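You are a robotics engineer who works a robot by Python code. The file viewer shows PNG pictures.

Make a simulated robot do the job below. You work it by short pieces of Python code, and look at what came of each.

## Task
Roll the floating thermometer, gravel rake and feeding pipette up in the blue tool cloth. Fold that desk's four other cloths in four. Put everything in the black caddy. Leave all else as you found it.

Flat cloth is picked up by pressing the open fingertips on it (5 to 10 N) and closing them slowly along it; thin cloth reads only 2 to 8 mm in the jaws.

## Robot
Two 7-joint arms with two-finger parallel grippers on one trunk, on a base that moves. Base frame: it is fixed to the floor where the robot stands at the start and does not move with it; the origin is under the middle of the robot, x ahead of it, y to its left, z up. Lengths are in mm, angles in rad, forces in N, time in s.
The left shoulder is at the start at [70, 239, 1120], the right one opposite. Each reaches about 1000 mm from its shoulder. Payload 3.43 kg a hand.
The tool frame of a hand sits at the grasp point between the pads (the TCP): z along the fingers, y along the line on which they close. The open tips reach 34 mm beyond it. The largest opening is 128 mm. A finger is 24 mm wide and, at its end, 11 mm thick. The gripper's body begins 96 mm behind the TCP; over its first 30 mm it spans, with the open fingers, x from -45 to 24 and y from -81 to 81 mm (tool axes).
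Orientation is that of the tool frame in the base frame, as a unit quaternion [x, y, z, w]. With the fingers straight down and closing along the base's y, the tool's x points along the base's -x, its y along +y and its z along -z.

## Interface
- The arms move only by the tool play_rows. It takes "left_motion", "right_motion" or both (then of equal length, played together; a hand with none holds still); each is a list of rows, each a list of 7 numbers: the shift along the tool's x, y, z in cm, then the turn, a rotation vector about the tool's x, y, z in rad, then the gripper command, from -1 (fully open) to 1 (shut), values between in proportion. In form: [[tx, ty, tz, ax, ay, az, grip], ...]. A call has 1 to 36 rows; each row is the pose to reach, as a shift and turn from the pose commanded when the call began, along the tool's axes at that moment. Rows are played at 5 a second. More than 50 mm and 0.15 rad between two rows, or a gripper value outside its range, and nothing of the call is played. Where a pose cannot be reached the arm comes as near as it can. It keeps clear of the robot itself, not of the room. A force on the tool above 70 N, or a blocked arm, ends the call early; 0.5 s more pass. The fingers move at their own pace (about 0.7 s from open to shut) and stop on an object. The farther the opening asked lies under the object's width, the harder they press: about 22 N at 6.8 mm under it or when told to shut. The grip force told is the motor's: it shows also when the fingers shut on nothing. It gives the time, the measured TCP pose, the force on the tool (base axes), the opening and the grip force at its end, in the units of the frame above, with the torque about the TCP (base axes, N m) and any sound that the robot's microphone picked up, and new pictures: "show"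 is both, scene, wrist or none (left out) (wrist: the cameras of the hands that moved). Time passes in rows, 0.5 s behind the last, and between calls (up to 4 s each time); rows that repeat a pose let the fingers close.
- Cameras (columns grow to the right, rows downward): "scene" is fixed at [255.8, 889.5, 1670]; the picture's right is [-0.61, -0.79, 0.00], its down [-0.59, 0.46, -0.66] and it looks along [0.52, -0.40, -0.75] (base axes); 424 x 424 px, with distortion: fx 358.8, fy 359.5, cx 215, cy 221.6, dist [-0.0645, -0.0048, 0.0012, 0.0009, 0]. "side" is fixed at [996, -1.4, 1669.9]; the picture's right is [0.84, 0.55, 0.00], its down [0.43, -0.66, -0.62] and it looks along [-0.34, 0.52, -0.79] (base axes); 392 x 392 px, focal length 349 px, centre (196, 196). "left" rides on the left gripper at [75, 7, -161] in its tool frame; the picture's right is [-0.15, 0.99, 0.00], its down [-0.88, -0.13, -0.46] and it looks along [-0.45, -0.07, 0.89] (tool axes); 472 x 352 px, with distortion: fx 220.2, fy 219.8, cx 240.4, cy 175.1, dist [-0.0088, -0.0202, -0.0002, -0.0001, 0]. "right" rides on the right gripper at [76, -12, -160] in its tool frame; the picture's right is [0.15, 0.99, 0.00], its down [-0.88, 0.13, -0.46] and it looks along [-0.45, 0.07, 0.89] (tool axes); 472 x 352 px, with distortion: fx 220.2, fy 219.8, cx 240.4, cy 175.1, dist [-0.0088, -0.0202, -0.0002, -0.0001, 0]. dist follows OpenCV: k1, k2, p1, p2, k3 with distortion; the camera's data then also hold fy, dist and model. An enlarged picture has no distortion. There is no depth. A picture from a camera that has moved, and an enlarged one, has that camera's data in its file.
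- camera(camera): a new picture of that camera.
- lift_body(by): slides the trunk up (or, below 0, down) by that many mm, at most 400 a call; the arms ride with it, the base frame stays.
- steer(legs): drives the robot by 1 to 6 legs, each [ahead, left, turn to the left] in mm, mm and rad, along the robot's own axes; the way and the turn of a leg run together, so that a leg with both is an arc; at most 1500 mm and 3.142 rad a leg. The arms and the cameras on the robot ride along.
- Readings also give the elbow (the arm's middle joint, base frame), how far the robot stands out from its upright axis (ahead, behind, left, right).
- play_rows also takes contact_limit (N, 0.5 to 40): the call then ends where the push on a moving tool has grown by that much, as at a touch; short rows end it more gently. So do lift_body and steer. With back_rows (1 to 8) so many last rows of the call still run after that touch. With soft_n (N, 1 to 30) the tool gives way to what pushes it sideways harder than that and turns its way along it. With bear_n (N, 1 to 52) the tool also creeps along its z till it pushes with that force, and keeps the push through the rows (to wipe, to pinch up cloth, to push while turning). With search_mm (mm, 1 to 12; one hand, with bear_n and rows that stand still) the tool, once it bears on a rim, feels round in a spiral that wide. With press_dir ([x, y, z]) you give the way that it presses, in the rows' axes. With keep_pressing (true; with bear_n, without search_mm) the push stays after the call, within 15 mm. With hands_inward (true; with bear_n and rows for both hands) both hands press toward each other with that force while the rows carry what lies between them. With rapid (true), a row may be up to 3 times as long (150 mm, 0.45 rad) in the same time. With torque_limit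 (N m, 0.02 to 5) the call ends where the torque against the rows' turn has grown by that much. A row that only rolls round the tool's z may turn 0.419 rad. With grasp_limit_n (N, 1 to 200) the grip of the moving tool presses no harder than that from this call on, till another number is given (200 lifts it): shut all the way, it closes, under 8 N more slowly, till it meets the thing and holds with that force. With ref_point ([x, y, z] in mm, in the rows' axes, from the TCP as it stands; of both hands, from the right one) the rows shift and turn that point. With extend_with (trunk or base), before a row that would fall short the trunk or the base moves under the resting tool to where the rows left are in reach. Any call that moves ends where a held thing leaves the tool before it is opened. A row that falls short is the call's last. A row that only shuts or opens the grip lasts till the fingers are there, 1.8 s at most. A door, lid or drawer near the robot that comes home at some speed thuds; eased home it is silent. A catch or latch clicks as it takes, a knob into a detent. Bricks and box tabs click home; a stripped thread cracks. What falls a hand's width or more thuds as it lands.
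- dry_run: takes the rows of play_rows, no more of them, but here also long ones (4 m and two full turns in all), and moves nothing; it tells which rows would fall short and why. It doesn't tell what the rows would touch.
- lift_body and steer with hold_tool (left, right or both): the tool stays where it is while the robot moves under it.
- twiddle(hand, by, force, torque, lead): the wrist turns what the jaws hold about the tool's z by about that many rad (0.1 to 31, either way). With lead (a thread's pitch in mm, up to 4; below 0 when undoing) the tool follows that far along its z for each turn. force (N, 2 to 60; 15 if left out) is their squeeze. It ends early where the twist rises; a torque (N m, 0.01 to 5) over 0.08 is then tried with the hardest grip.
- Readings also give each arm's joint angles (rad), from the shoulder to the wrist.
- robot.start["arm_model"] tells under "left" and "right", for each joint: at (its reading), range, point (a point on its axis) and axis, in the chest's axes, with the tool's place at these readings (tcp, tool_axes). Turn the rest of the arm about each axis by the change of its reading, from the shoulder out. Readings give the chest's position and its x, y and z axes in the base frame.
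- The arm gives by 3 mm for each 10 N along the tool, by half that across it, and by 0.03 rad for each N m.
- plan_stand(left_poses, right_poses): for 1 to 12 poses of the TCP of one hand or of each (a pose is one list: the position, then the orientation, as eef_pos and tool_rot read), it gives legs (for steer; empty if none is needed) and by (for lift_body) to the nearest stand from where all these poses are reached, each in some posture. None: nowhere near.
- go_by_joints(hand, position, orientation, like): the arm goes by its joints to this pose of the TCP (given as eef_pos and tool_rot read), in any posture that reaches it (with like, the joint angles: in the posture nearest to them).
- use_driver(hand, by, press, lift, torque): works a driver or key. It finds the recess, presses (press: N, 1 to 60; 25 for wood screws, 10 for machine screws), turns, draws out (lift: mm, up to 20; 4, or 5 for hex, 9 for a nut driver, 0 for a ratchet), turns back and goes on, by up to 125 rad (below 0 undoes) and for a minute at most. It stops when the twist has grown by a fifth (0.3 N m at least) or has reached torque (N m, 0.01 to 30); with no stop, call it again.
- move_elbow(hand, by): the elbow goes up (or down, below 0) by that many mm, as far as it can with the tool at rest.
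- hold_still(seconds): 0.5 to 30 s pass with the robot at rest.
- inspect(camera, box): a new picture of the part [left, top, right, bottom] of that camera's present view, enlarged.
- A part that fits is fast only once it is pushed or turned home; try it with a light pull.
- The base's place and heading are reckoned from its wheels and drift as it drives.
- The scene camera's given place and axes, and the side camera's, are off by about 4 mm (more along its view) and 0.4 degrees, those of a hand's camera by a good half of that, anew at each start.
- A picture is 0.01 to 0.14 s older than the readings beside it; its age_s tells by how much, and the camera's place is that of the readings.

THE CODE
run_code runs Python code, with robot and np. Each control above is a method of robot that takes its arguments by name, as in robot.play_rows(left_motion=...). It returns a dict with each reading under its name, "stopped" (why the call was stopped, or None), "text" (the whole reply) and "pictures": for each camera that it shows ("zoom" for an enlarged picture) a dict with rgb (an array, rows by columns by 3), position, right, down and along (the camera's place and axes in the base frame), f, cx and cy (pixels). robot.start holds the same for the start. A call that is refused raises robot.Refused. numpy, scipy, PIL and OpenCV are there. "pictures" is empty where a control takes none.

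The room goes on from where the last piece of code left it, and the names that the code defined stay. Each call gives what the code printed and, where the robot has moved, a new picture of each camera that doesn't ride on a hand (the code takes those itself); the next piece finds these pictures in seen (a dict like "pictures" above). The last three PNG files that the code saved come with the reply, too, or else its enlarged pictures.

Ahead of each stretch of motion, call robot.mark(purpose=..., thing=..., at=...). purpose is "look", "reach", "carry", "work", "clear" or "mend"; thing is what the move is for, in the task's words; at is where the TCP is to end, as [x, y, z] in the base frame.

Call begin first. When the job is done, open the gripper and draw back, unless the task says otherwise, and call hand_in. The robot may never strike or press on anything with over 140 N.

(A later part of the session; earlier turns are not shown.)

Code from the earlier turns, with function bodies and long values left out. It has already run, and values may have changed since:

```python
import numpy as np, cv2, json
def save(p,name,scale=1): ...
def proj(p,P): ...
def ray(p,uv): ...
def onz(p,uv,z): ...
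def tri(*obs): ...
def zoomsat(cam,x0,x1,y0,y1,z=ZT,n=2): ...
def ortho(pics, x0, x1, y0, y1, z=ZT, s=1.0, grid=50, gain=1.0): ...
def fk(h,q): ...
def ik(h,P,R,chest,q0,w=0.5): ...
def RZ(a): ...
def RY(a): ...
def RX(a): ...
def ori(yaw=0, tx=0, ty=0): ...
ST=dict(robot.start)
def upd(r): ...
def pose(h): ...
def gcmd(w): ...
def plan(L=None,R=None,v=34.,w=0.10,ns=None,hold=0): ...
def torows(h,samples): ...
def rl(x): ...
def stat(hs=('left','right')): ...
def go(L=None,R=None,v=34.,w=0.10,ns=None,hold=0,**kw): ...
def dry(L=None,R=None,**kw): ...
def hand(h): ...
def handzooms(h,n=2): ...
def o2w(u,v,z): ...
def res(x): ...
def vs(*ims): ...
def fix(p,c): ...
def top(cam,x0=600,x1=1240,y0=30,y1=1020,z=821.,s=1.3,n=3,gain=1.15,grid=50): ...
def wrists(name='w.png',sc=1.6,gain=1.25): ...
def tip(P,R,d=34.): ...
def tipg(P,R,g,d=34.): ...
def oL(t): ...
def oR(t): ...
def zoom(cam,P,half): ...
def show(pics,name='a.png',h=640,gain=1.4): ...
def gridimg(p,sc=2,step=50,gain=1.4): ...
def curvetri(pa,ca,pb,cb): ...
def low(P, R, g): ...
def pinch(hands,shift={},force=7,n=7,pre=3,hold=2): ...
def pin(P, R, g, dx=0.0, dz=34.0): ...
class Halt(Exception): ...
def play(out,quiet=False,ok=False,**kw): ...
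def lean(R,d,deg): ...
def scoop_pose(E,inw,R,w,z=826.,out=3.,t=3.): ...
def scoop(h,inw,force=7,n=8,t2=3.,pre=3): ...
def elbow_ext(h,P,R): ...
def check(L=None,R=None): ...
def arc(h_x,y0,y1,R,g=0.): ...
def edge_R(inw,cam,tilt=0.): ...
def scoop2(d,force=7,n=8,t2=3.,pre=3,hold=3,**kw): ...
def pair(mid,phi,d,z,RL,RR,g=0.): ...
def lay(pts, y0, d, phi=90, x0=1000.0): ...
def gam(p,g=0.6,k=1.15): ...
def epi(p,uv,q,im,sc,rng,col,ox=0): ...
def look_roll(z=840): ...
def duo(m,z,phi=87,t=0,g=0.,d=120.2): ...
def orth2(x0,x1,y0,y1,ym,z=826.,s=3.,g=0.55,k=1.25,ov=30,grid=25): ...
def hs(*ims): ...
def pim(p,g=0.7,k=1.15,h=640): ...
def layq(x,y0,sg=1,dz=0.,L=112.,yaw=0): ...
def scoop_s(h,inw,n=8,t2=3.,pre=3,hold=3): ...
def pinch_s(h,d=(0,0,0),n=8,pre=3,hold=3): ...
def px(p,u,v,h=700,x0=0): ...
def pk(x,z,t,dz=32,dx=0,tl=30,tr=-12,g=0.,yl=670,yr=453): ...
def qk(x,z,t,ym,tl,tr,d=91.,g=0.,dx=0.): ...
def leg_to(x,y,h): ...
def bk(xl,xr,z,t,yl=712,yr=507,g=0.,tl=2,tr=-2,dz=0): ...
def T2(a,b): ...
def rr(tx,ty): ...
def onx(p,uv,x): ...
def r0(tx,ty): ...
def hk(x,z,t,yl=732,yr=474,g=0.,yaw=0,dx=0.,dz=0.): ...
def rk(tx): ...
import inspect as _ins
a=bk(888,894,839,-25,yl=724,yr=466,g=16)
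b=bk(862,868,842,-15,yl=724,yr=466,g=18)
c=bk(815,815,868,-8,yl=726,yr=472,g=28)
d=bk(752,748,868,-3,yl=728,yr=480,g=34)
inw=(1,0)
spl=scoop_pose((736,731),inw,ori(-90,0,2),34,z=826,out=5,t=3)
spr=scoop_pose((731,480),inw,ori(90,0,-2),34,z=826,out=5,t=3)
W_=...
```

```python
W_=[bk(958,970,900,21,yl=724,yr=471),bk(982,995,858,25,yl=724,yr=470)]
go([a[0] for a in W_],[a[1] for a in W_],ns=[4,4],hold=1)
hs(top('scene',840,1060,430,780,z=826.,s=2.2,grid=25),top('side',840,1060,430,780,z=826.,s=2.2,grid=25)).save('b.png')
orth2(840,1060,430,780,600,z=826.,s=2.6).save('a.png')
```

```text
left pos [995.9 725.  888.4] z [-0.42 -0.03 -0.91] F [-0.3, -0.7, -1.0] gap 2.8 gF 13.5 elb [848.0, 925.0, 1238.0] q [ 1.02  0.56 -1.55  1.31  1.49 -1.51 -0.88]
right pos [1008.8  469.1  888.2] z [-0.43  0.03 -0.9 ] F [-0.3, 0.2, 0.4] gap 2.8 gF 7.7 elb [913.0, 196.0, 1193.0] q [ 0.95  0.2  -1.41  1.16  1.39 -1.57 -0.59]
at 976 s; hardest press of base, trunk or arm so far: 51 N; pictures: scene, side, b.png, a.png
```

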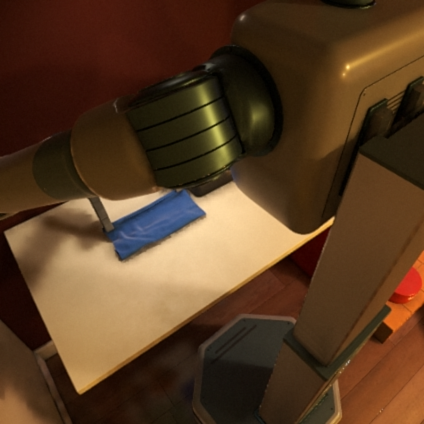

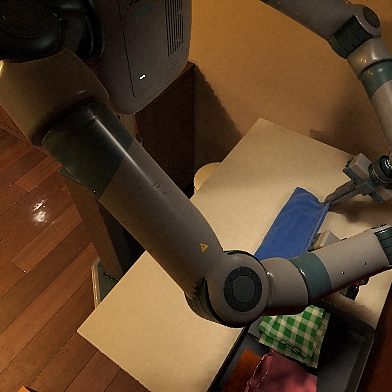

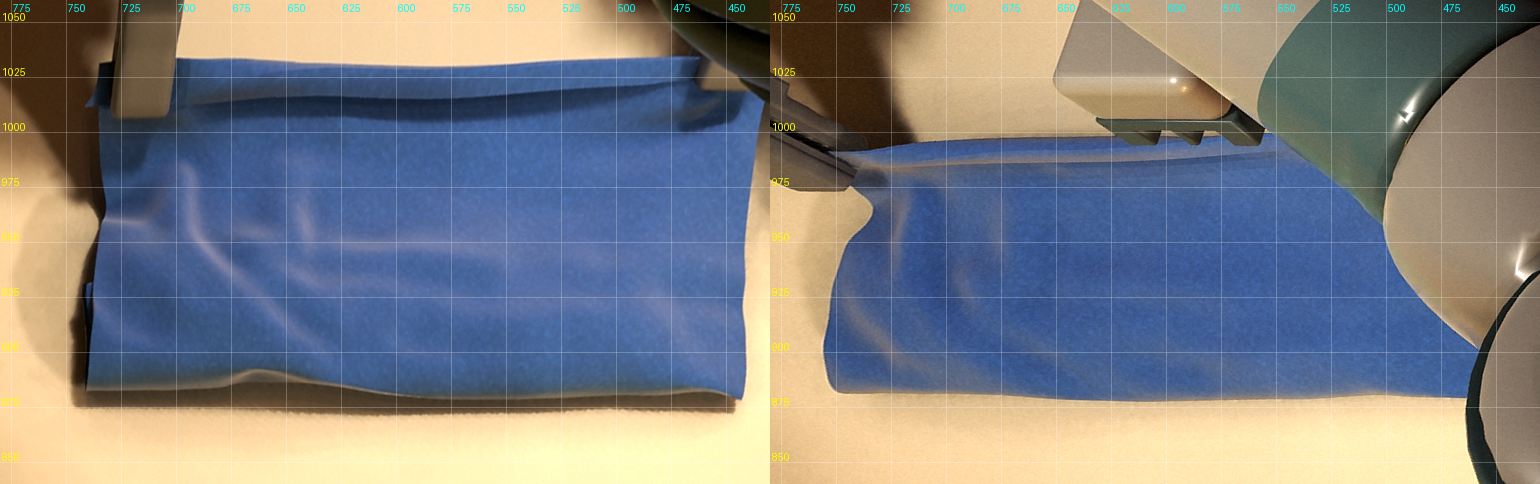

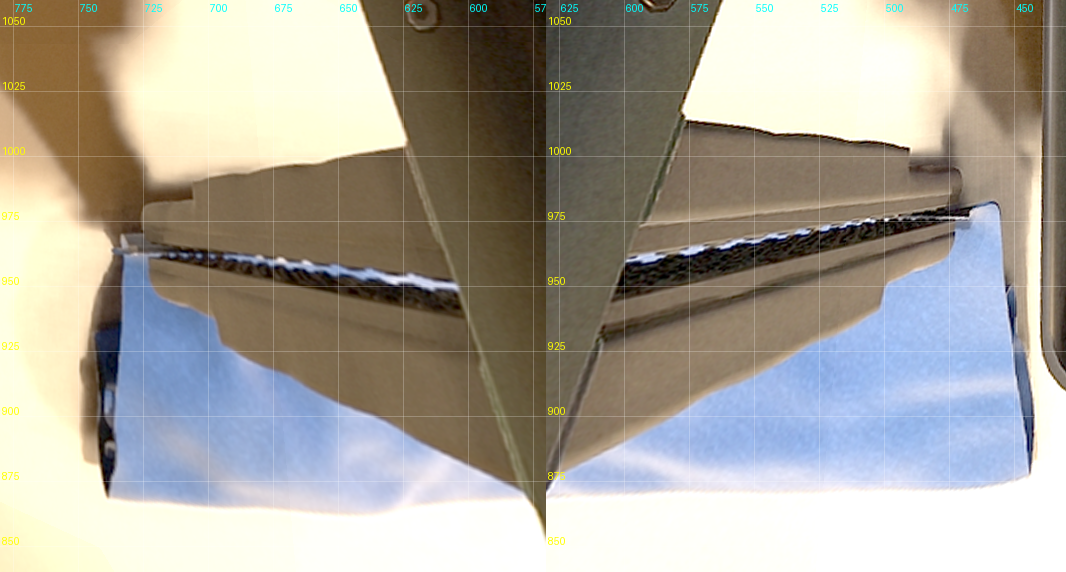

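```python
W_=[bk(995,1009,845,26,yl=724,yr=470),bk(1005,1020,836,27,yl=724,yr=470)]
go([a[0] for a in W_],[a[1] for a in W_],ns=[3,3],hold=1)
hs(top('scene',840,1060,430,780,z=826.,s=2.2,grid=25),top('side',840,1060,430,780,z=826.,s=2.2,grid=25)).save('b.png')
orth2(840,1060,430,780,600,z=826.,s=2.6).save('a.png')
show([zoom('scene',(930,595,835),55),zoom('side',(930,595,835),55)],'c.png')
```

```text
left pos [1020.8  725.2  866.4] z [-0.45 -0.03 -0.89] F [-0.6, -1.1, -1.5] gap 2.8 gF 14.0 elb [863.0, 891.0, 1227.0] q [ 1.01  0.47 -1.54  1.11  1.51 -1.52 -1.  ]
right pos [1035.4  469.6  866.2] z [-0.46  0.03 -0.89] F [-0.1, 0.0, 0.9] gap 2.8 gF 7.7 elb [915.0, 233.0, 1194.0] q [ 0.96  0.11 -1.4   0.91  1.4  -1.56 -0.75]
at 978 s; hardest press of base, trunk or arm so far: 51 N; pictures: scene, side, b.png, a.png, c.png
```

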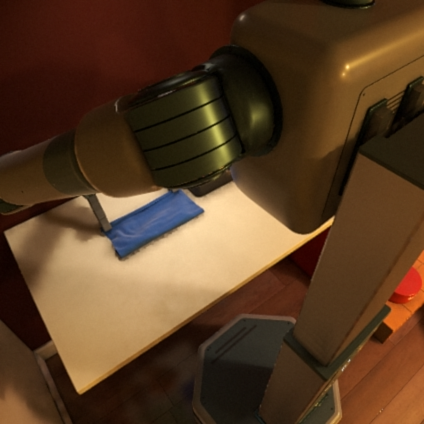

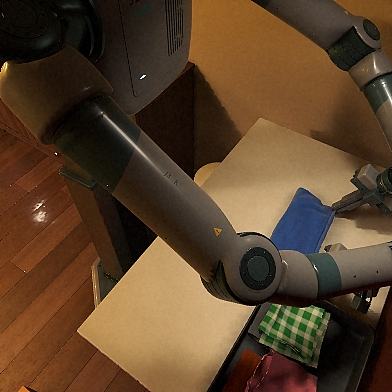

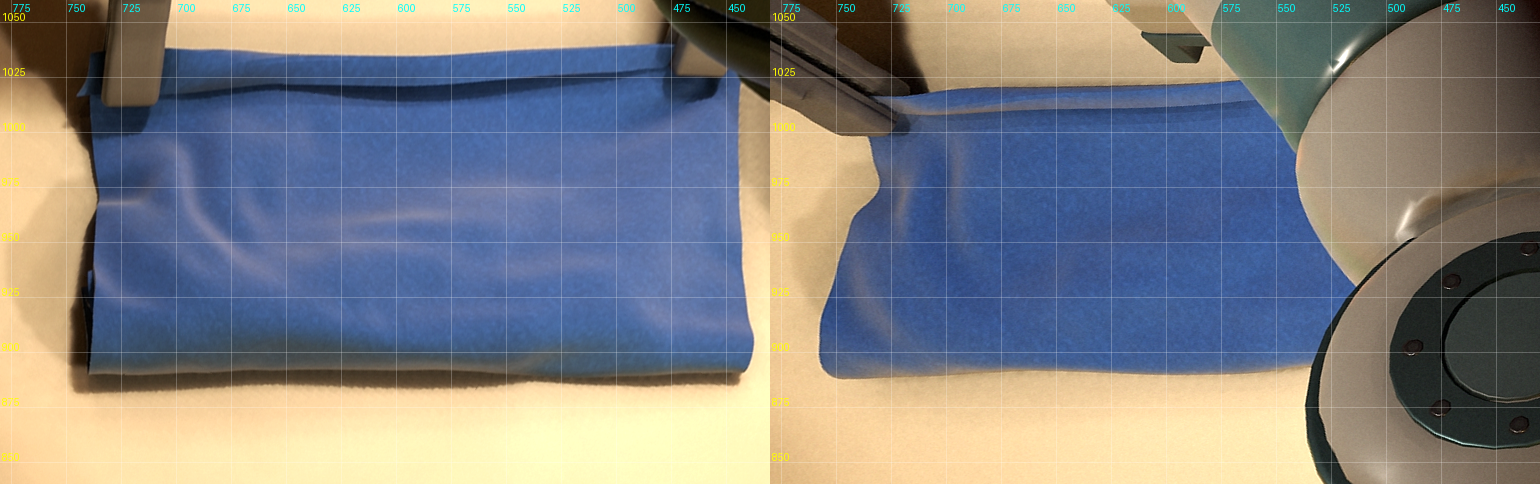

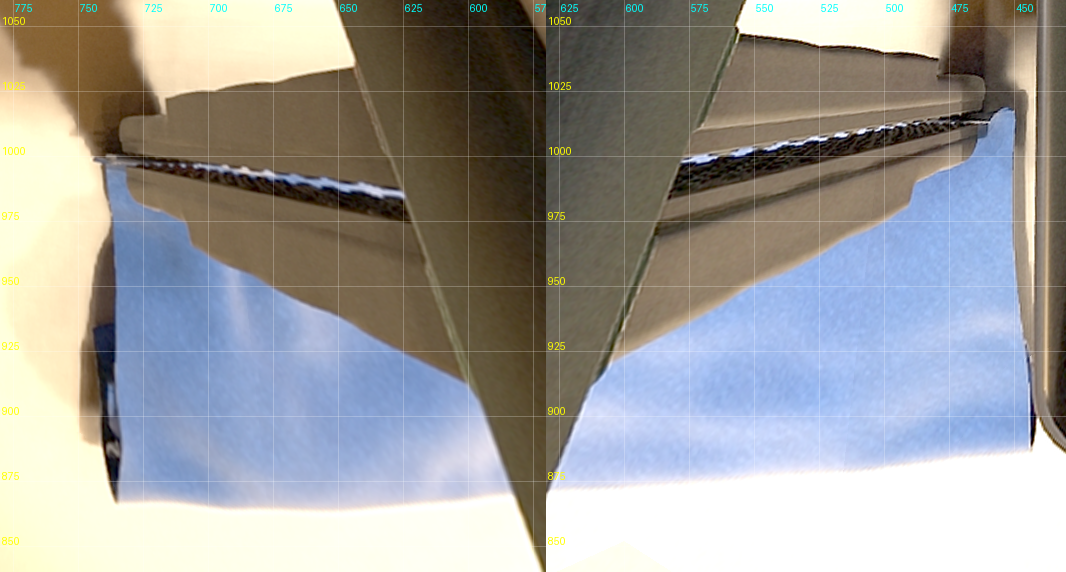

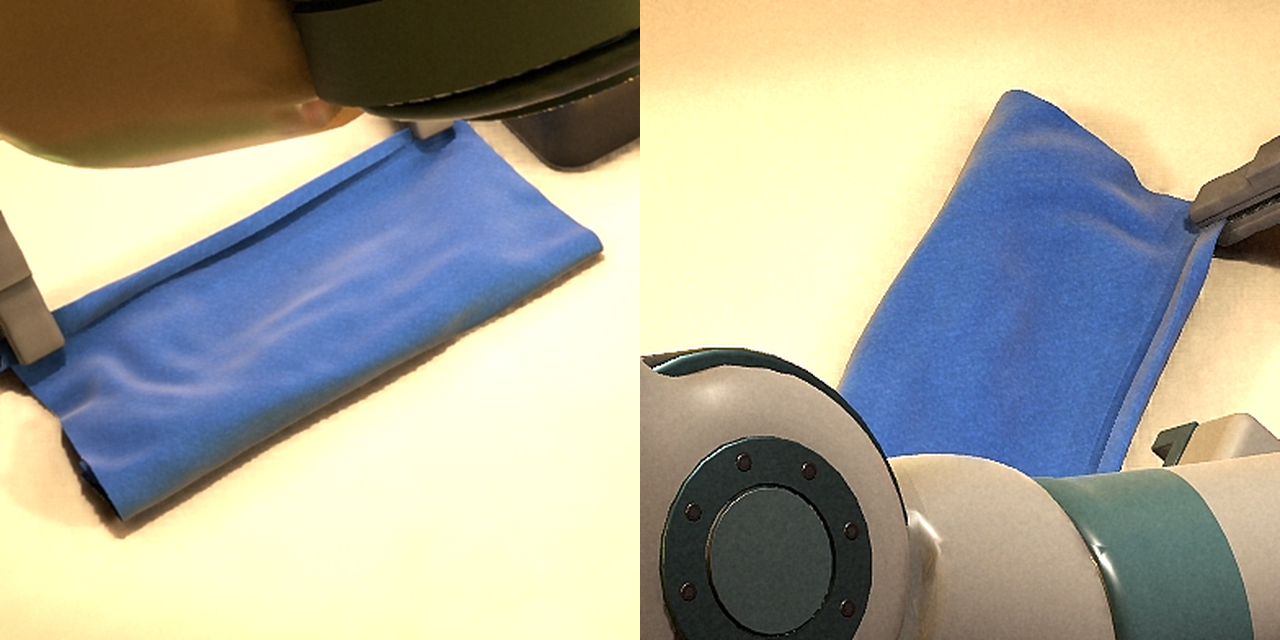

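```python
a=bk(1006,1021,837,26,yl=724,yr=470,g=16); b=bk(1030,1044,840,13,yl=724,yr=470,g=18)
c=bk(1015,1028,878,6,yl=726,yr=467,g=36); d=bk(914,924,888,0,yl=729,yr=461,g=76,tl=0,tr=0)
robot.mark(purpose="clear",thing="blue tool cloth's tail",at=[round(float(v)) for v in b[0][0]])
go([a[0],b[0]],[a[1],b[1]],ns=[2,3],quiet=True)
robot.mark(purpose="reach",thing="the roll's two ends",at=[round(float(v)) for v in d[0][0]])
go([c[0],d[0]],[c[1],d[1]],ns=[3,5])
hs(top('scene',840,1060,430,780,z=826.,s=2.2,grid=25),top('side',840,1060,430,780,z=826.,s=2.2,grid=25)).save('b.png')
orth2(840,1060,420,780,600,z=830.,s=2.6).save('a.png')
show([zoom('scene',(930,595,835),55),zoom('side',(930,595,835),55)],'c.png')
```

```text
left pos [914.1 729.4 922.2] z [-0.  0. -1.] F [0.2, 0.9, -0.9] gap 75.6 gF 0.0 elb [774.0, 1019.0, 1261.0] q [ 0.97  0.84 -1.62  2.03  0.98 -1.33 -0.36]
right pos [924.  461.3 922.2] z [-0.  0. -1.] F [-0.5, -0.5, 0.0] gap 76.0 gF 0.1 elb [897.0, 124.0, 1192.0] q [ 0.93  0.37 -1.57  1.88  0.94 -1.53  0.01]
at 982 s; hardest press of base, trunk or arm so far: 51 N; pictures: scene, side, b.png, a.png, c.png
```

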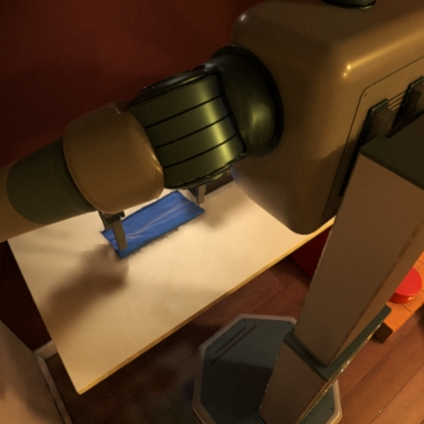

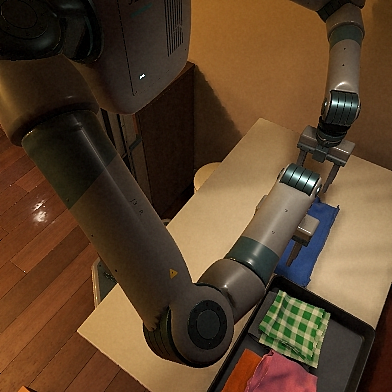

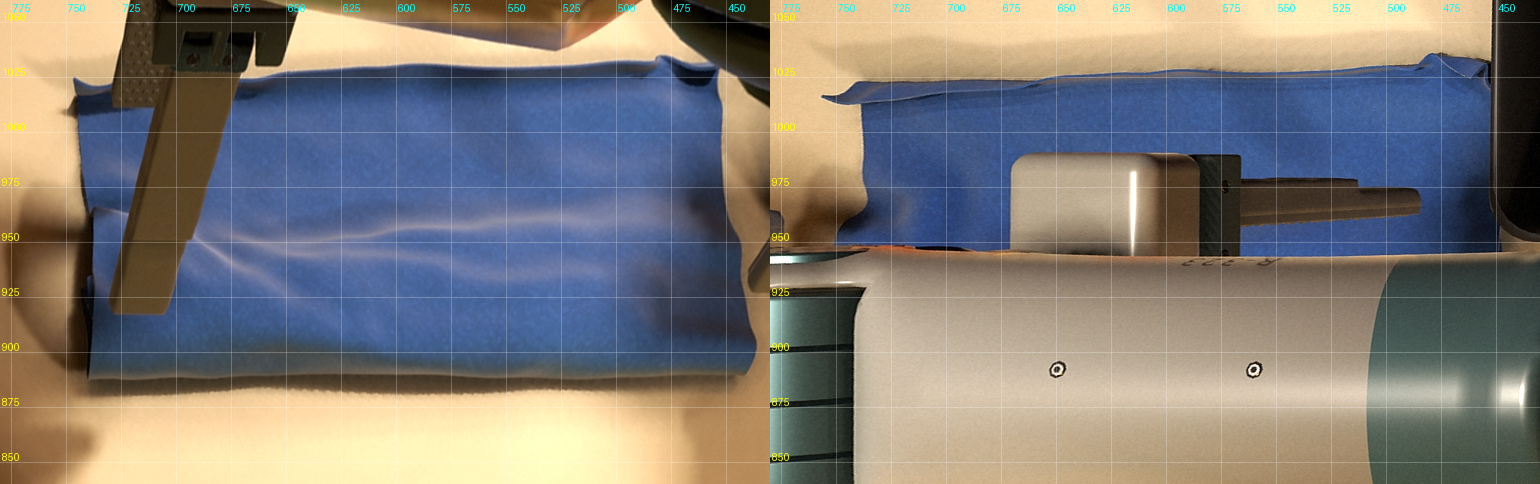

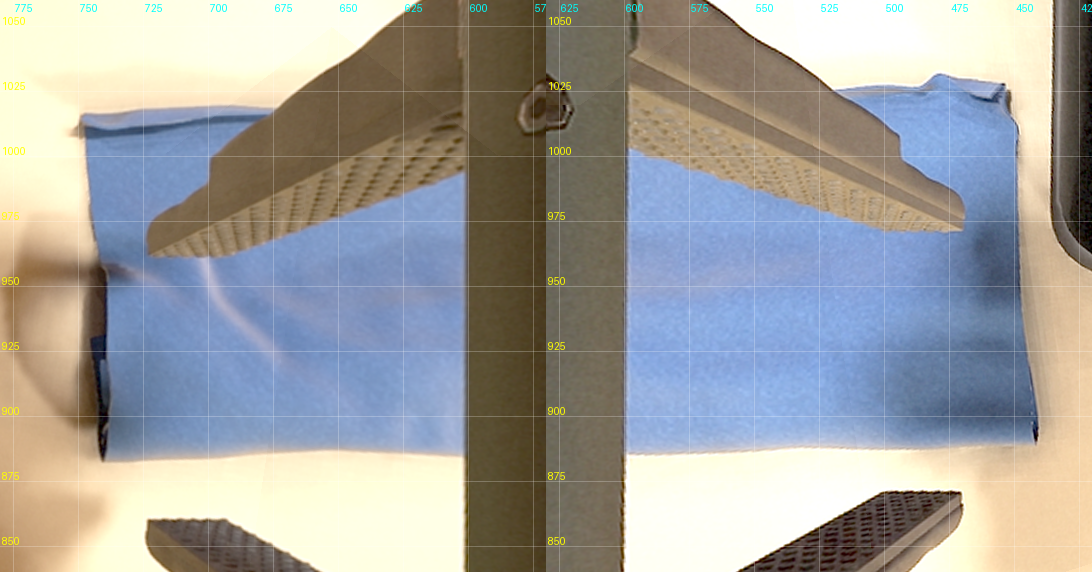

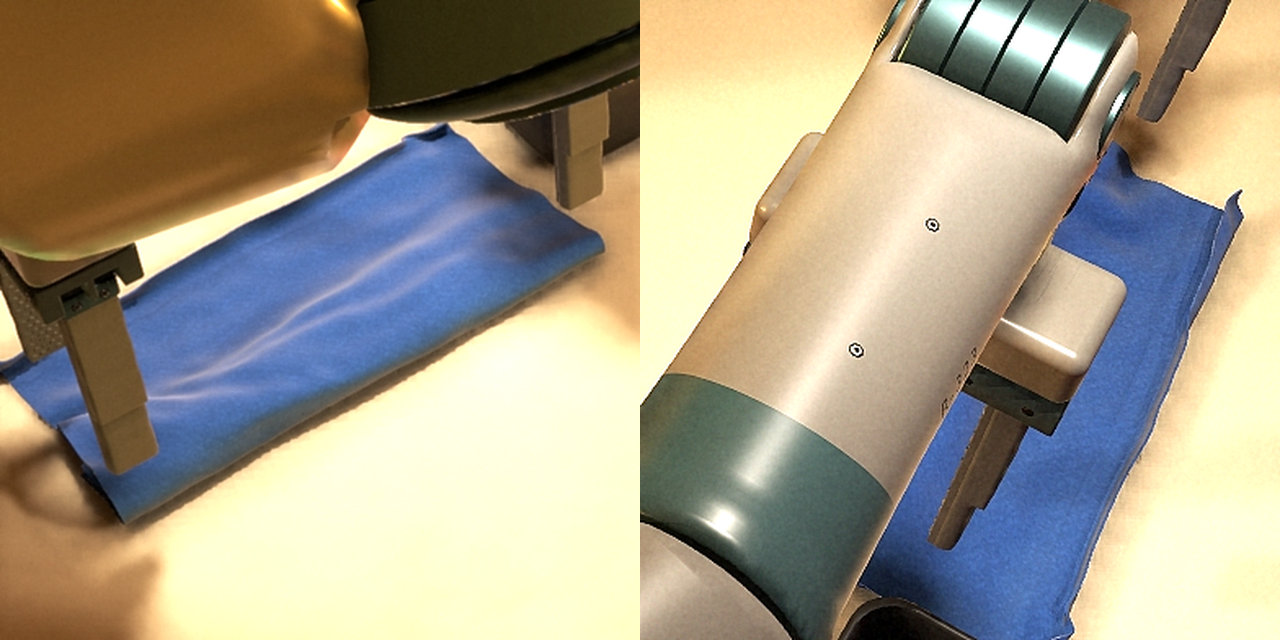

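```python
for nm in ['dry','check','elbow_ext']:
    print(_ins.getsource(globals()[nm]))
def rk(x,z,ym,t=0,tl=0,tr=0,d=258.,g=0.,dx=0.): return qk(x,z,t,ym,tl,tr,d,g,dx)
P_=[rk(916,975,594,0,0,0,dx=8),rk(1000,978,420,-4,5,0),rk(1100,975,240,-8,8,0),rk(1110,900,240,-8,8,0),rk(1160,830,240,-8,8,0)]
try: print(dry([a[0] for a in P_],[a[1] for a in P_]))
except Exception as e: print('ERR',e)
```

```text
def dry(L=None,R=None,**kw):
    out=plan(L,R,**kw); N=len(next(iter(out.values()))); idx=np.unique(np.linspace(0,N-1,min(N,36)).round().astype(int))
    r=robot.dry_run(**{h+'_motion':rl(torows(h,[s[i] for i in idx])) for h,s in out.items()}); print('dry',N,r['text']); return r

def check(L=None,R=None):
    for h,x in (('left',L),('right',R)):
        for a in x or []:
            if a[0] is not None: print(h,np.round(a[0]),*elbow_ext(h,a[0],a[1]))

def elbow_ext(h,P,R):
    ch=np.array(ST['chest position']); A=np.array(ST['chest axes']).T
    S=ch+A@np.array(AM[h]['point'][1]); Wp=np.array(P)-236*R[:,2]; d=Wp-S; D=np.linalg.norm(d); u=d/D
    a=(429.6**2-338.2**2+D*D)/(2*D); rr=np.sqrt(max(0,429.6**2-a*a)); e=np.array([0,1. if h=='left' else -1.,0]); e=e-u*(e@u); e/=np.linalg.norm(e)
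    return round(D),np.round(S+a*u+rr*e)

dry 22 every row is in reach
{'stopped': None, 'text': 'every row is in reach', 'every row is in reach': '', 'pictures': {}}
at 982 s; hardest press of base, trunk or arm so far: 51 N; pictures: scene, side
```

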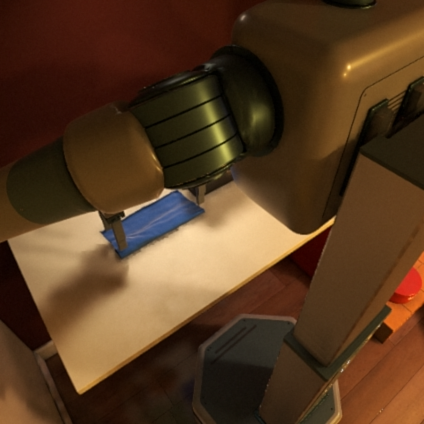

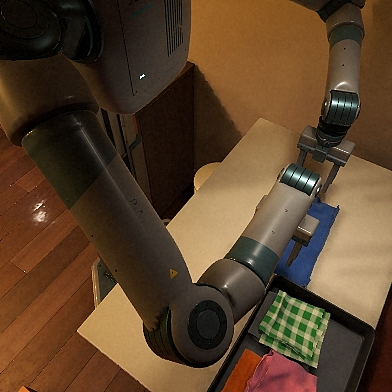

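```python
check([a[0] for a in P_],[a[1] for a in P_])
print({k:v for k,v in ST.items() if 'robot' in k or 'trunk' in k or 'chest' in k})
```

```text
left [ 912.  723. 1009.] 422 [ 787. 1031. 1309.]
left [ 998.  552. 1012.] 502 [ 891.  896. 1285.]
left [1095.  374. 1008.] 637 [ 938.  717. 1286.]
left [1105.  374.  933.] 672 [ 919.  698. 1242.]
left [1155.  374.  863.] 742 [ 901.  626. 1224.]
right [ 920.  465. 1009.] 470 [ 930.  127. 1240.]
right [ 998.  291. 1012.] 464 [ 877.  -27. 1294.]
right [1095.  111. 1009.] 549 [ 818. -102. 1337.]
right [1105.  111.  934.] 589 [ 826.  -81. 1297.]
right [1155.  111.  864.] 665 [ 858.  -26. 1257.]
{'trunk travel left (down, up)': [-916.0, 24.0], 'robot x, y, heading': [477.1, 459.7, 0.056], 'chest position': [482.8, 466.6, 1435.9], 'chest axes': [[0.9986, 0.0535, -0.0036], [-0.0535, 0.9986, -0.0008], [0.0036, 0.001, 1.0]], 'hardest press of base, trunk or arm so far': '51 N'}
at 982 s; hardest press of base, trunk or arm so far: 51 N; pictures: none, as the robot has not moved
```

```python
a=bk(912,920,845,0,yl=728,yr=461,g=78,tl=0,tr=0); b=bk(912,920,824,0,yl=728,yr=461,g=78,tl=0,tr=0)
robot.mark(purpose="reach",thing="the roll's two ends",at=[round(float(v)) for v in b[0][0]])
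go([a[0],b[0]],[a[1],b[1]],ns=[3,3],quiet=True)
c=bk(911,920,824,0,yl=727,yr=462,g=34,tl=0,tr=0)
go([c[0]],[c[1]],ns=[6],hold=1)
wrists('w.png')
show([zoom('scene',(930,595,835),55),zoom('side',(930,595,835),55)],'c.png')
```

```text
left pos [910.3 727.2 858. ] z [ 0.01 -0.   -1.  ] F [0.0, 0.6, -0.4] gap 32.9 gF 0.2 elb [766.0, 1005.0, 1228.0] q [ 0.88  0.8  -1.64  1.9   0.89 -1.22 -0.37]
right pos [920.1 462.8 858.1] z [ 0.  0. -1.] F [-0.6, -0.1, -0.4] gap 33.2 gF 0.3 elb [878.0, 132.0, 1164.0] q [ 0.86  0.35 -1.61  1.76  0.84 -1.43 -0.04]
at 987 s; hardest press of base, trunk or arm so far: 51 N; pictures: scene, side, w.png, c.png
```

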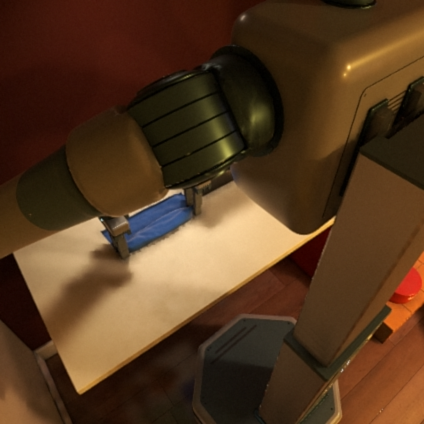

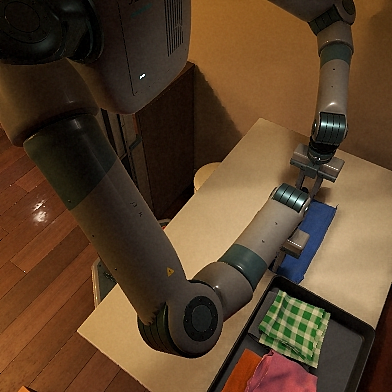

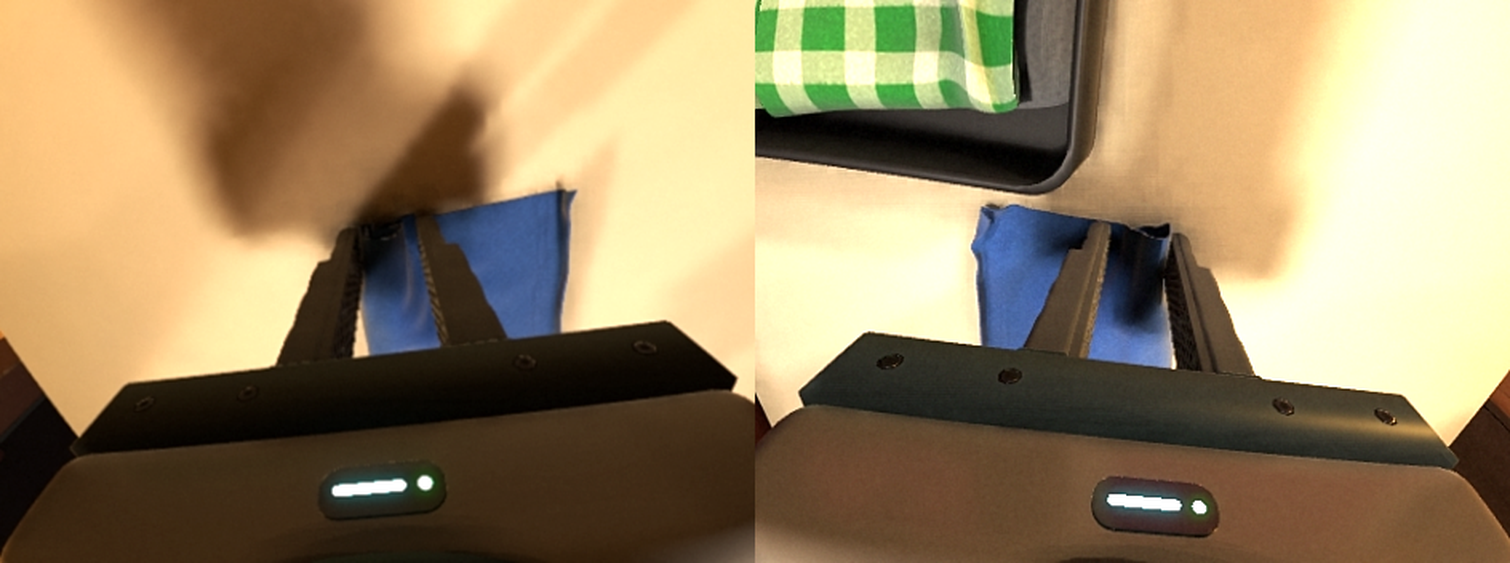

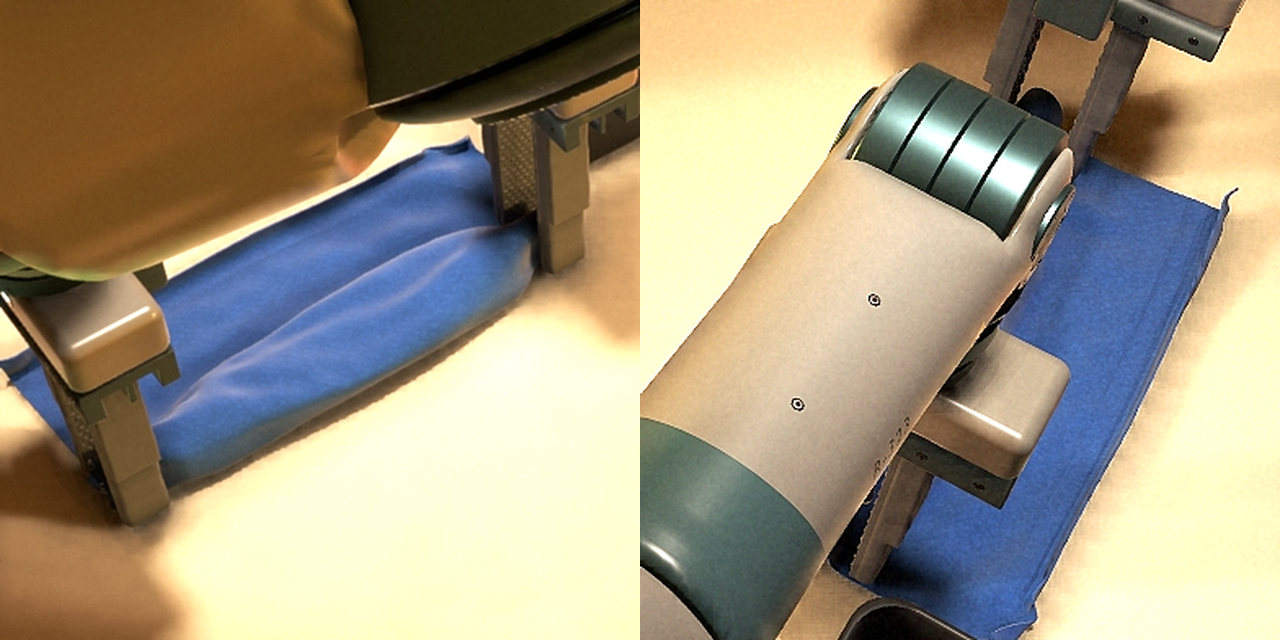

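```python
c=bk(911,920,824,0,yl=726,yr=463,g=0,tl=0,tr=0)
go([c[0]],[c[1]],ns=[7],hold=2)
wrists('w.png')
show([zoom('scene',(930,595,835),55),zoom('side',(930,595,835),55)],'c.png')
```

```text
left pos [911.8 726.6 858.5] z [-0. -0. -1.] F [-0.1, -0.2, 0.3] gap 7.4 gF 11.8 elb [768.0, 1003.0, 1229.0] q [ 0.88  0.79 -1.64  1.89  0.91 -1.23 -0.39]
right pos [919.9 463.2 858.4] z [-0.  0. -1.] F [-0.5, 1.2, 1.7] gap 7.1 gF 9.4 elb [878.0, 133.0, 1164.0] q [ 0.86  0.35 -1.61  1.75  0.85 -1.43 -0.04]
at 994 s; hardest press of base, trunk or arm so far: 51 N; pictures: scene, side, w.png, c.png
```

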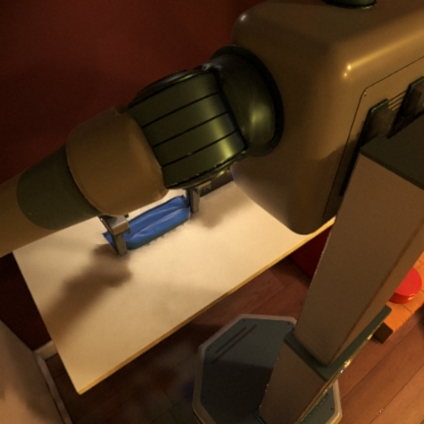

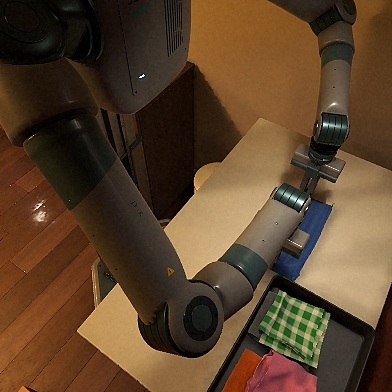

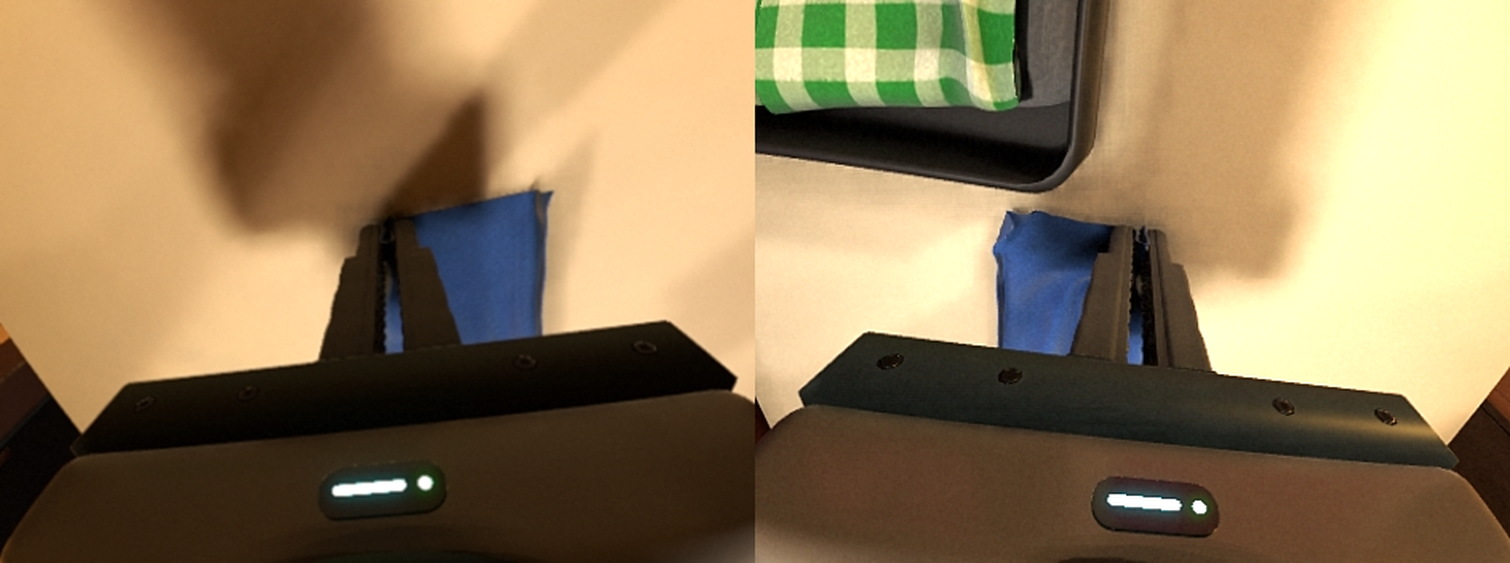

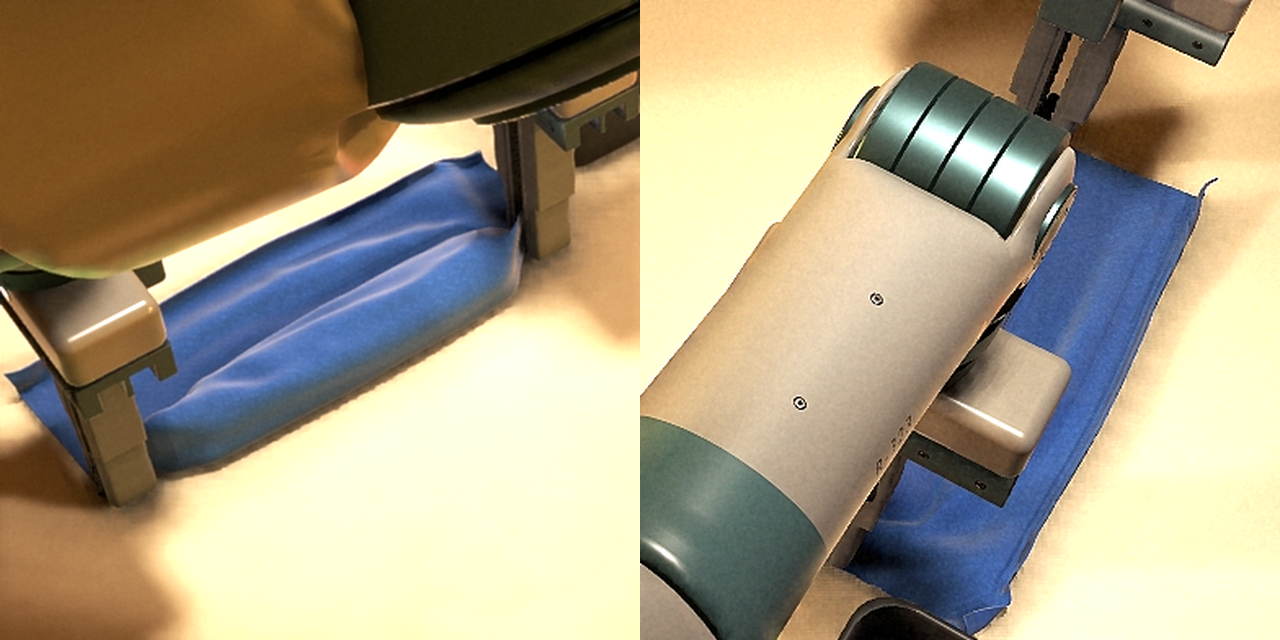

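```python
robot.mark(purpose="carry",thing="rolled blue tool cloth to the black caddy",at=[1160,380,864])
c=bk(912,919,860,0,yl=725,yr=465,g=0,tl=0,tr=0)
go([c[0]],[c[1]],ns=[5],hold=2)
wrists('w.png')
show([zoom('scene',(930,595,850),55),zoom('side',(930,595,850),55)],'c.png')
```

```text
left pos [911.5 725.  893.5] z [ 0.  0. -1.] F [0.3, 0.2, -1.3] gap 7.4 gF 11.7 elb [770.0, 1011.0, 1243.0] q [ 0.92  0.82 -1.62  1.98  0.93 -1.3  -0.35]
right pos [918.4 464.7 893.7] z [ 0. -0. -1.] F [-0.8, 0.3, -1.4] gap 6.8 gF 8.0 elb [887.0, 129.0, 1176.0] q [ 0.89  0.35 -1.59  1.83  0.88 -1.5  -0.01]
at 995 s; hardest press of base, trunk or arm so far: 51 N; pictures: scene, side, w.png, c.png
```

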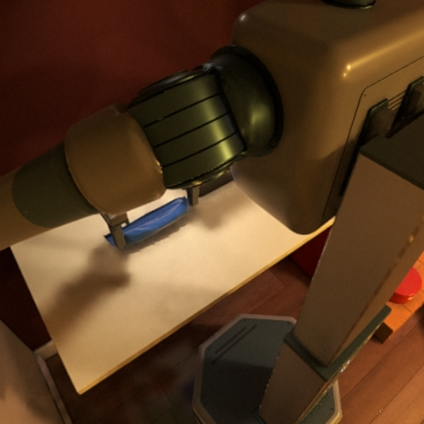

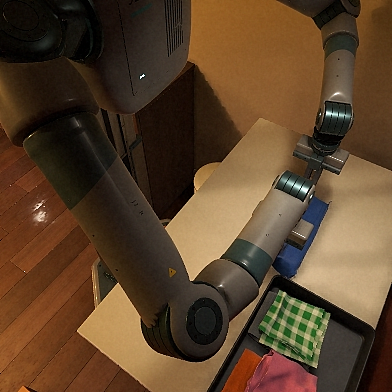

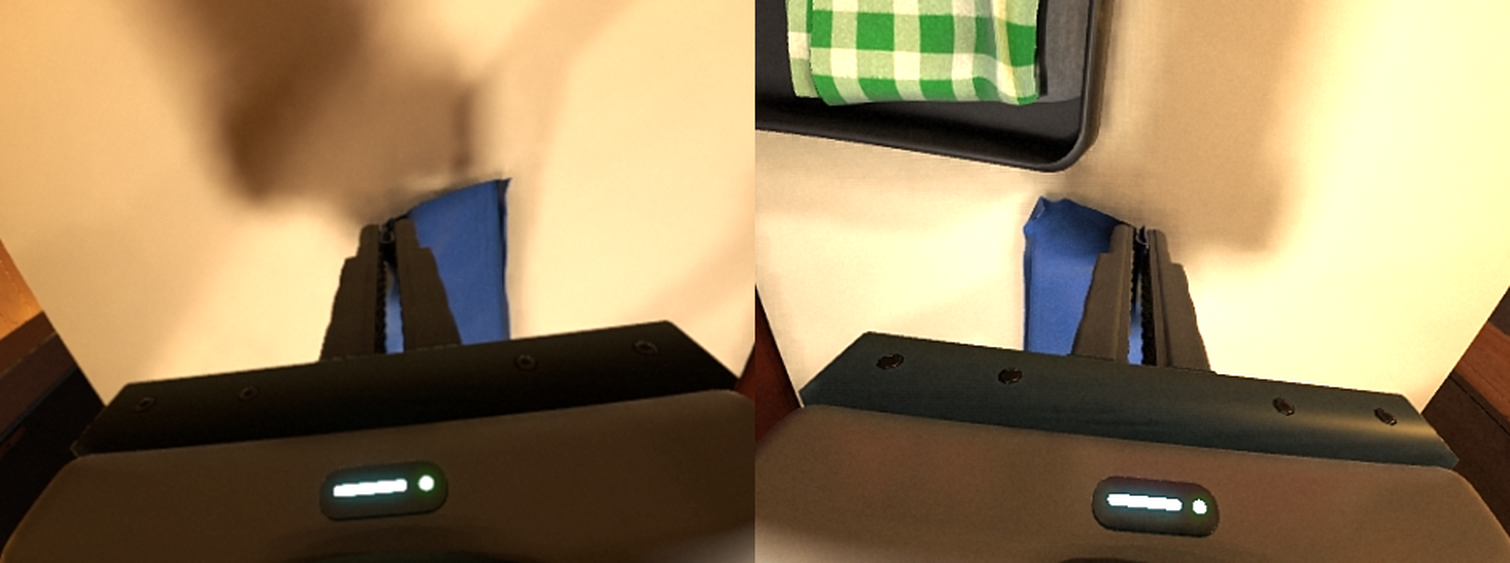

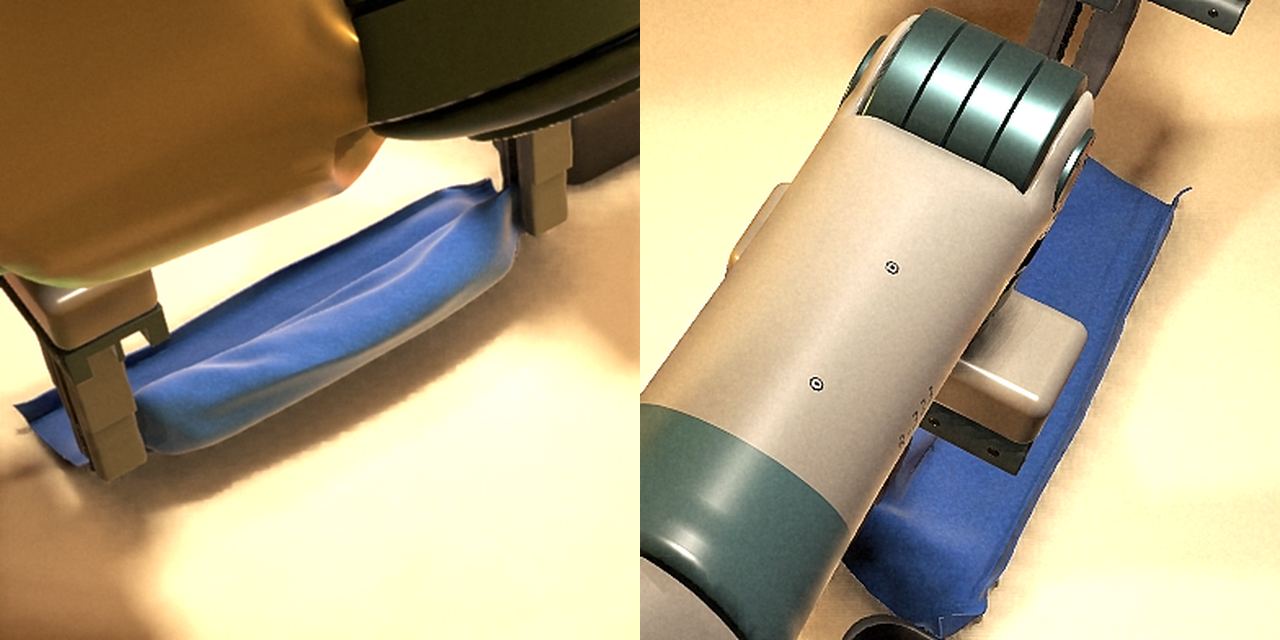

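```python
def rk2(x,z,ym,tL=0,tR=0,tl=0,tr=0,d=260.,g=0.,dx=0.): return tipg((x-dx/2,ym+d/2,z),ori(-90,tL,tl),g),tipg((x+dx/2,ym-d/2,z),ori(90,tR,tr),g)
W_=[rk2(935,925,595,dx=5),rk2(975,995,570,dx=2)]
go([a[0] for a in W_],[a[1] for a in W_],ns=[5,6],hold=1)
wrists('w.png')
show([zoom('scene',(975,570,950),65),zoom('side',(975,570,950),75)],'c.png')
```

```text
left pos [ 974.3  699.4 1029.2] z [ 0.  0. -1.] F [-0.1, 0.6, -1.1] gap 7.4 gF 11.5 elb [822.0, 1000.0, 1306.0] q [ 1.16  0.77 -1.52  2.03  1.2  -1.49 -0.36]
right pos [ 976.1  440.1 1029.2] z [-0.  0. -1.] F [-1.2, 0.1, -0.9] gap 6.8 gF 8.0 elb [929.0, 104.0, 1254.0] q [ 1.09  0.42 -1.45  1.94  1.14 -1.65 -0.04]
at 999 s; hardest press of base, trunk or arm so far: 51 N; pictures: scene, side, w.png, c.png
```

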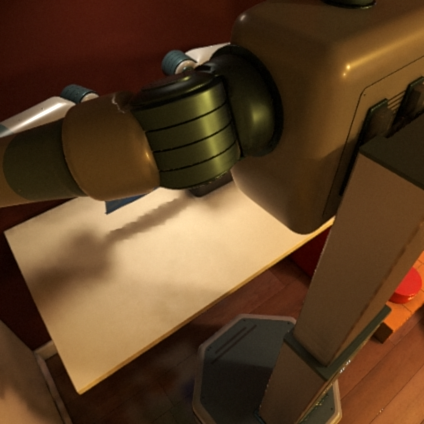

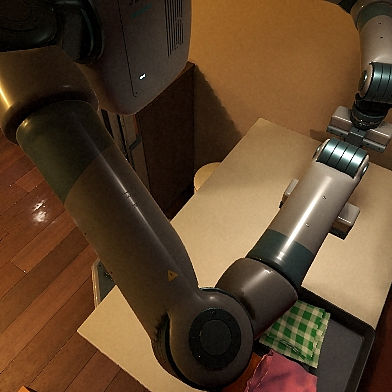

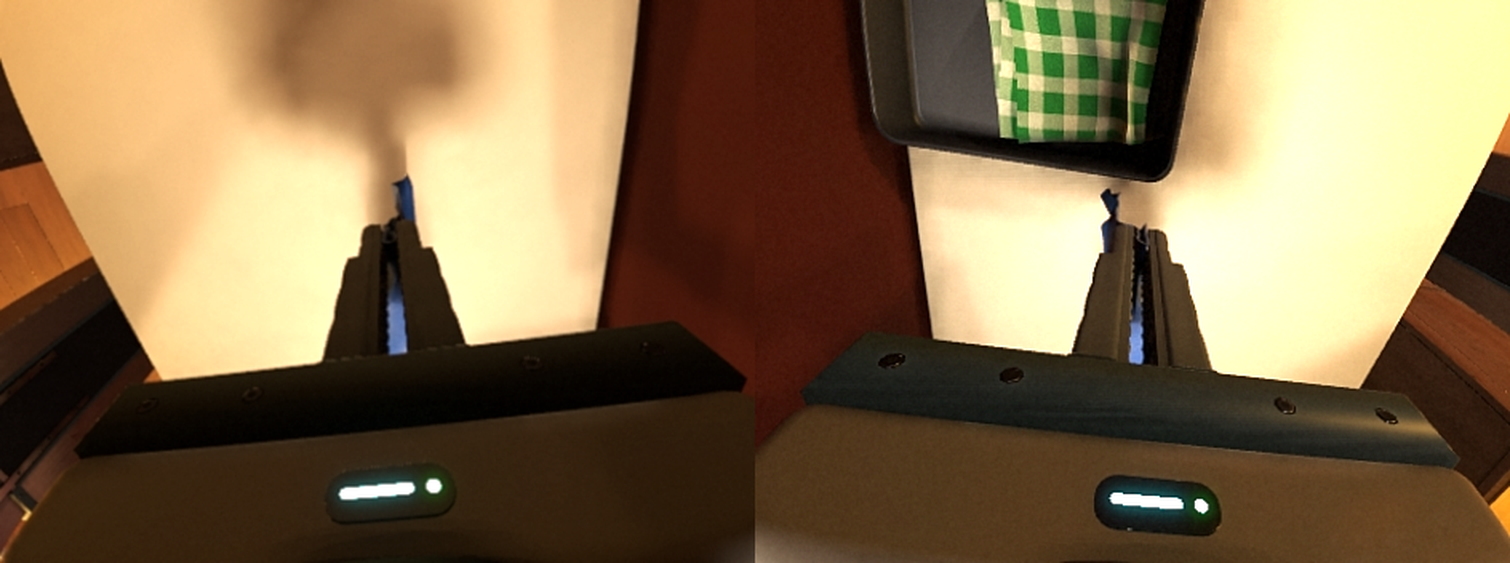

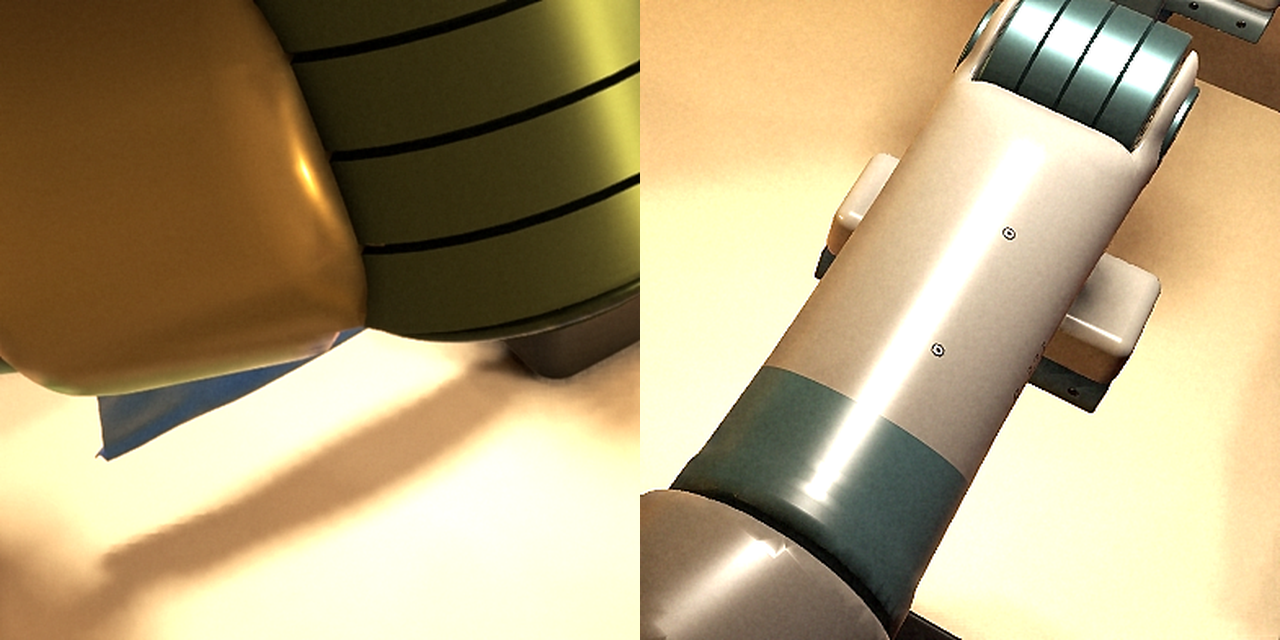

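```python
pz=zoom('scene',(975,570,950),65); H_,W__=pz['rgb'].shape[:2]
def ray(p,u,v):
    d=p['along']+p['right']*(u-p['cx'])/p['f']+p['down']*(v-p['cy'])/p['f']; return p['position'],d
for (u,v) in [(105,458),(230,408),(350,338)]:
    o,d=ray(pz,u*H_/640,v*H_/640)
    for x in (985,995): print((u,v),np.round(o+d*(x-o[0])/d[0]))
W_=[rk2(1045,1000,420,-3,0,3,0),rk2(1112,995,262,-6,2,6,0),rk2(1108,935,256,-7,-2,7,0),rk2(1160,832,254,-8,-8,8,0)]
check([a[0] for a in W_],[a[1] for a in W_]); dry([a[0] for a in W_],[a[1] for a in W_])
```

```text
(105, 458) [985. 718. 920.]
(105, 458) [995. 716. 910.]
(230, 408) [985. 638. 911.]
(230, 408) [995. 634. 901.]
(350, 338) [985. 551. 919.]
(350, 338) [995. 547. 909.]
left [1043.  552. 1034.] 541 [ 910.  877. 1310.]
left [1108.  396. 1029.] 642 [ 946.  726. 1306.]
left [1104.  390.  968.] 654 [ 930.  718. 1264.]
left [1155.  389.  865.] 735 [ 905.  647. 1223.]
right [1045.  290. 1034.] 514 [ 900.  -11. 1320.]
right [1113.  132. 1029.] 592 [ 860.  -68. 1345.]
right [1107.  126.  969.] 593 [ 846.  -71. 1314.]
right [1155.  124.  866.] 661 [ 861.  -23. 1256.]
dry 17 every row is in reach
at 999 s; hardest press of base, trunk or arm so far: 51 N; pictures: scene, side, 2632_zoom.png
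```

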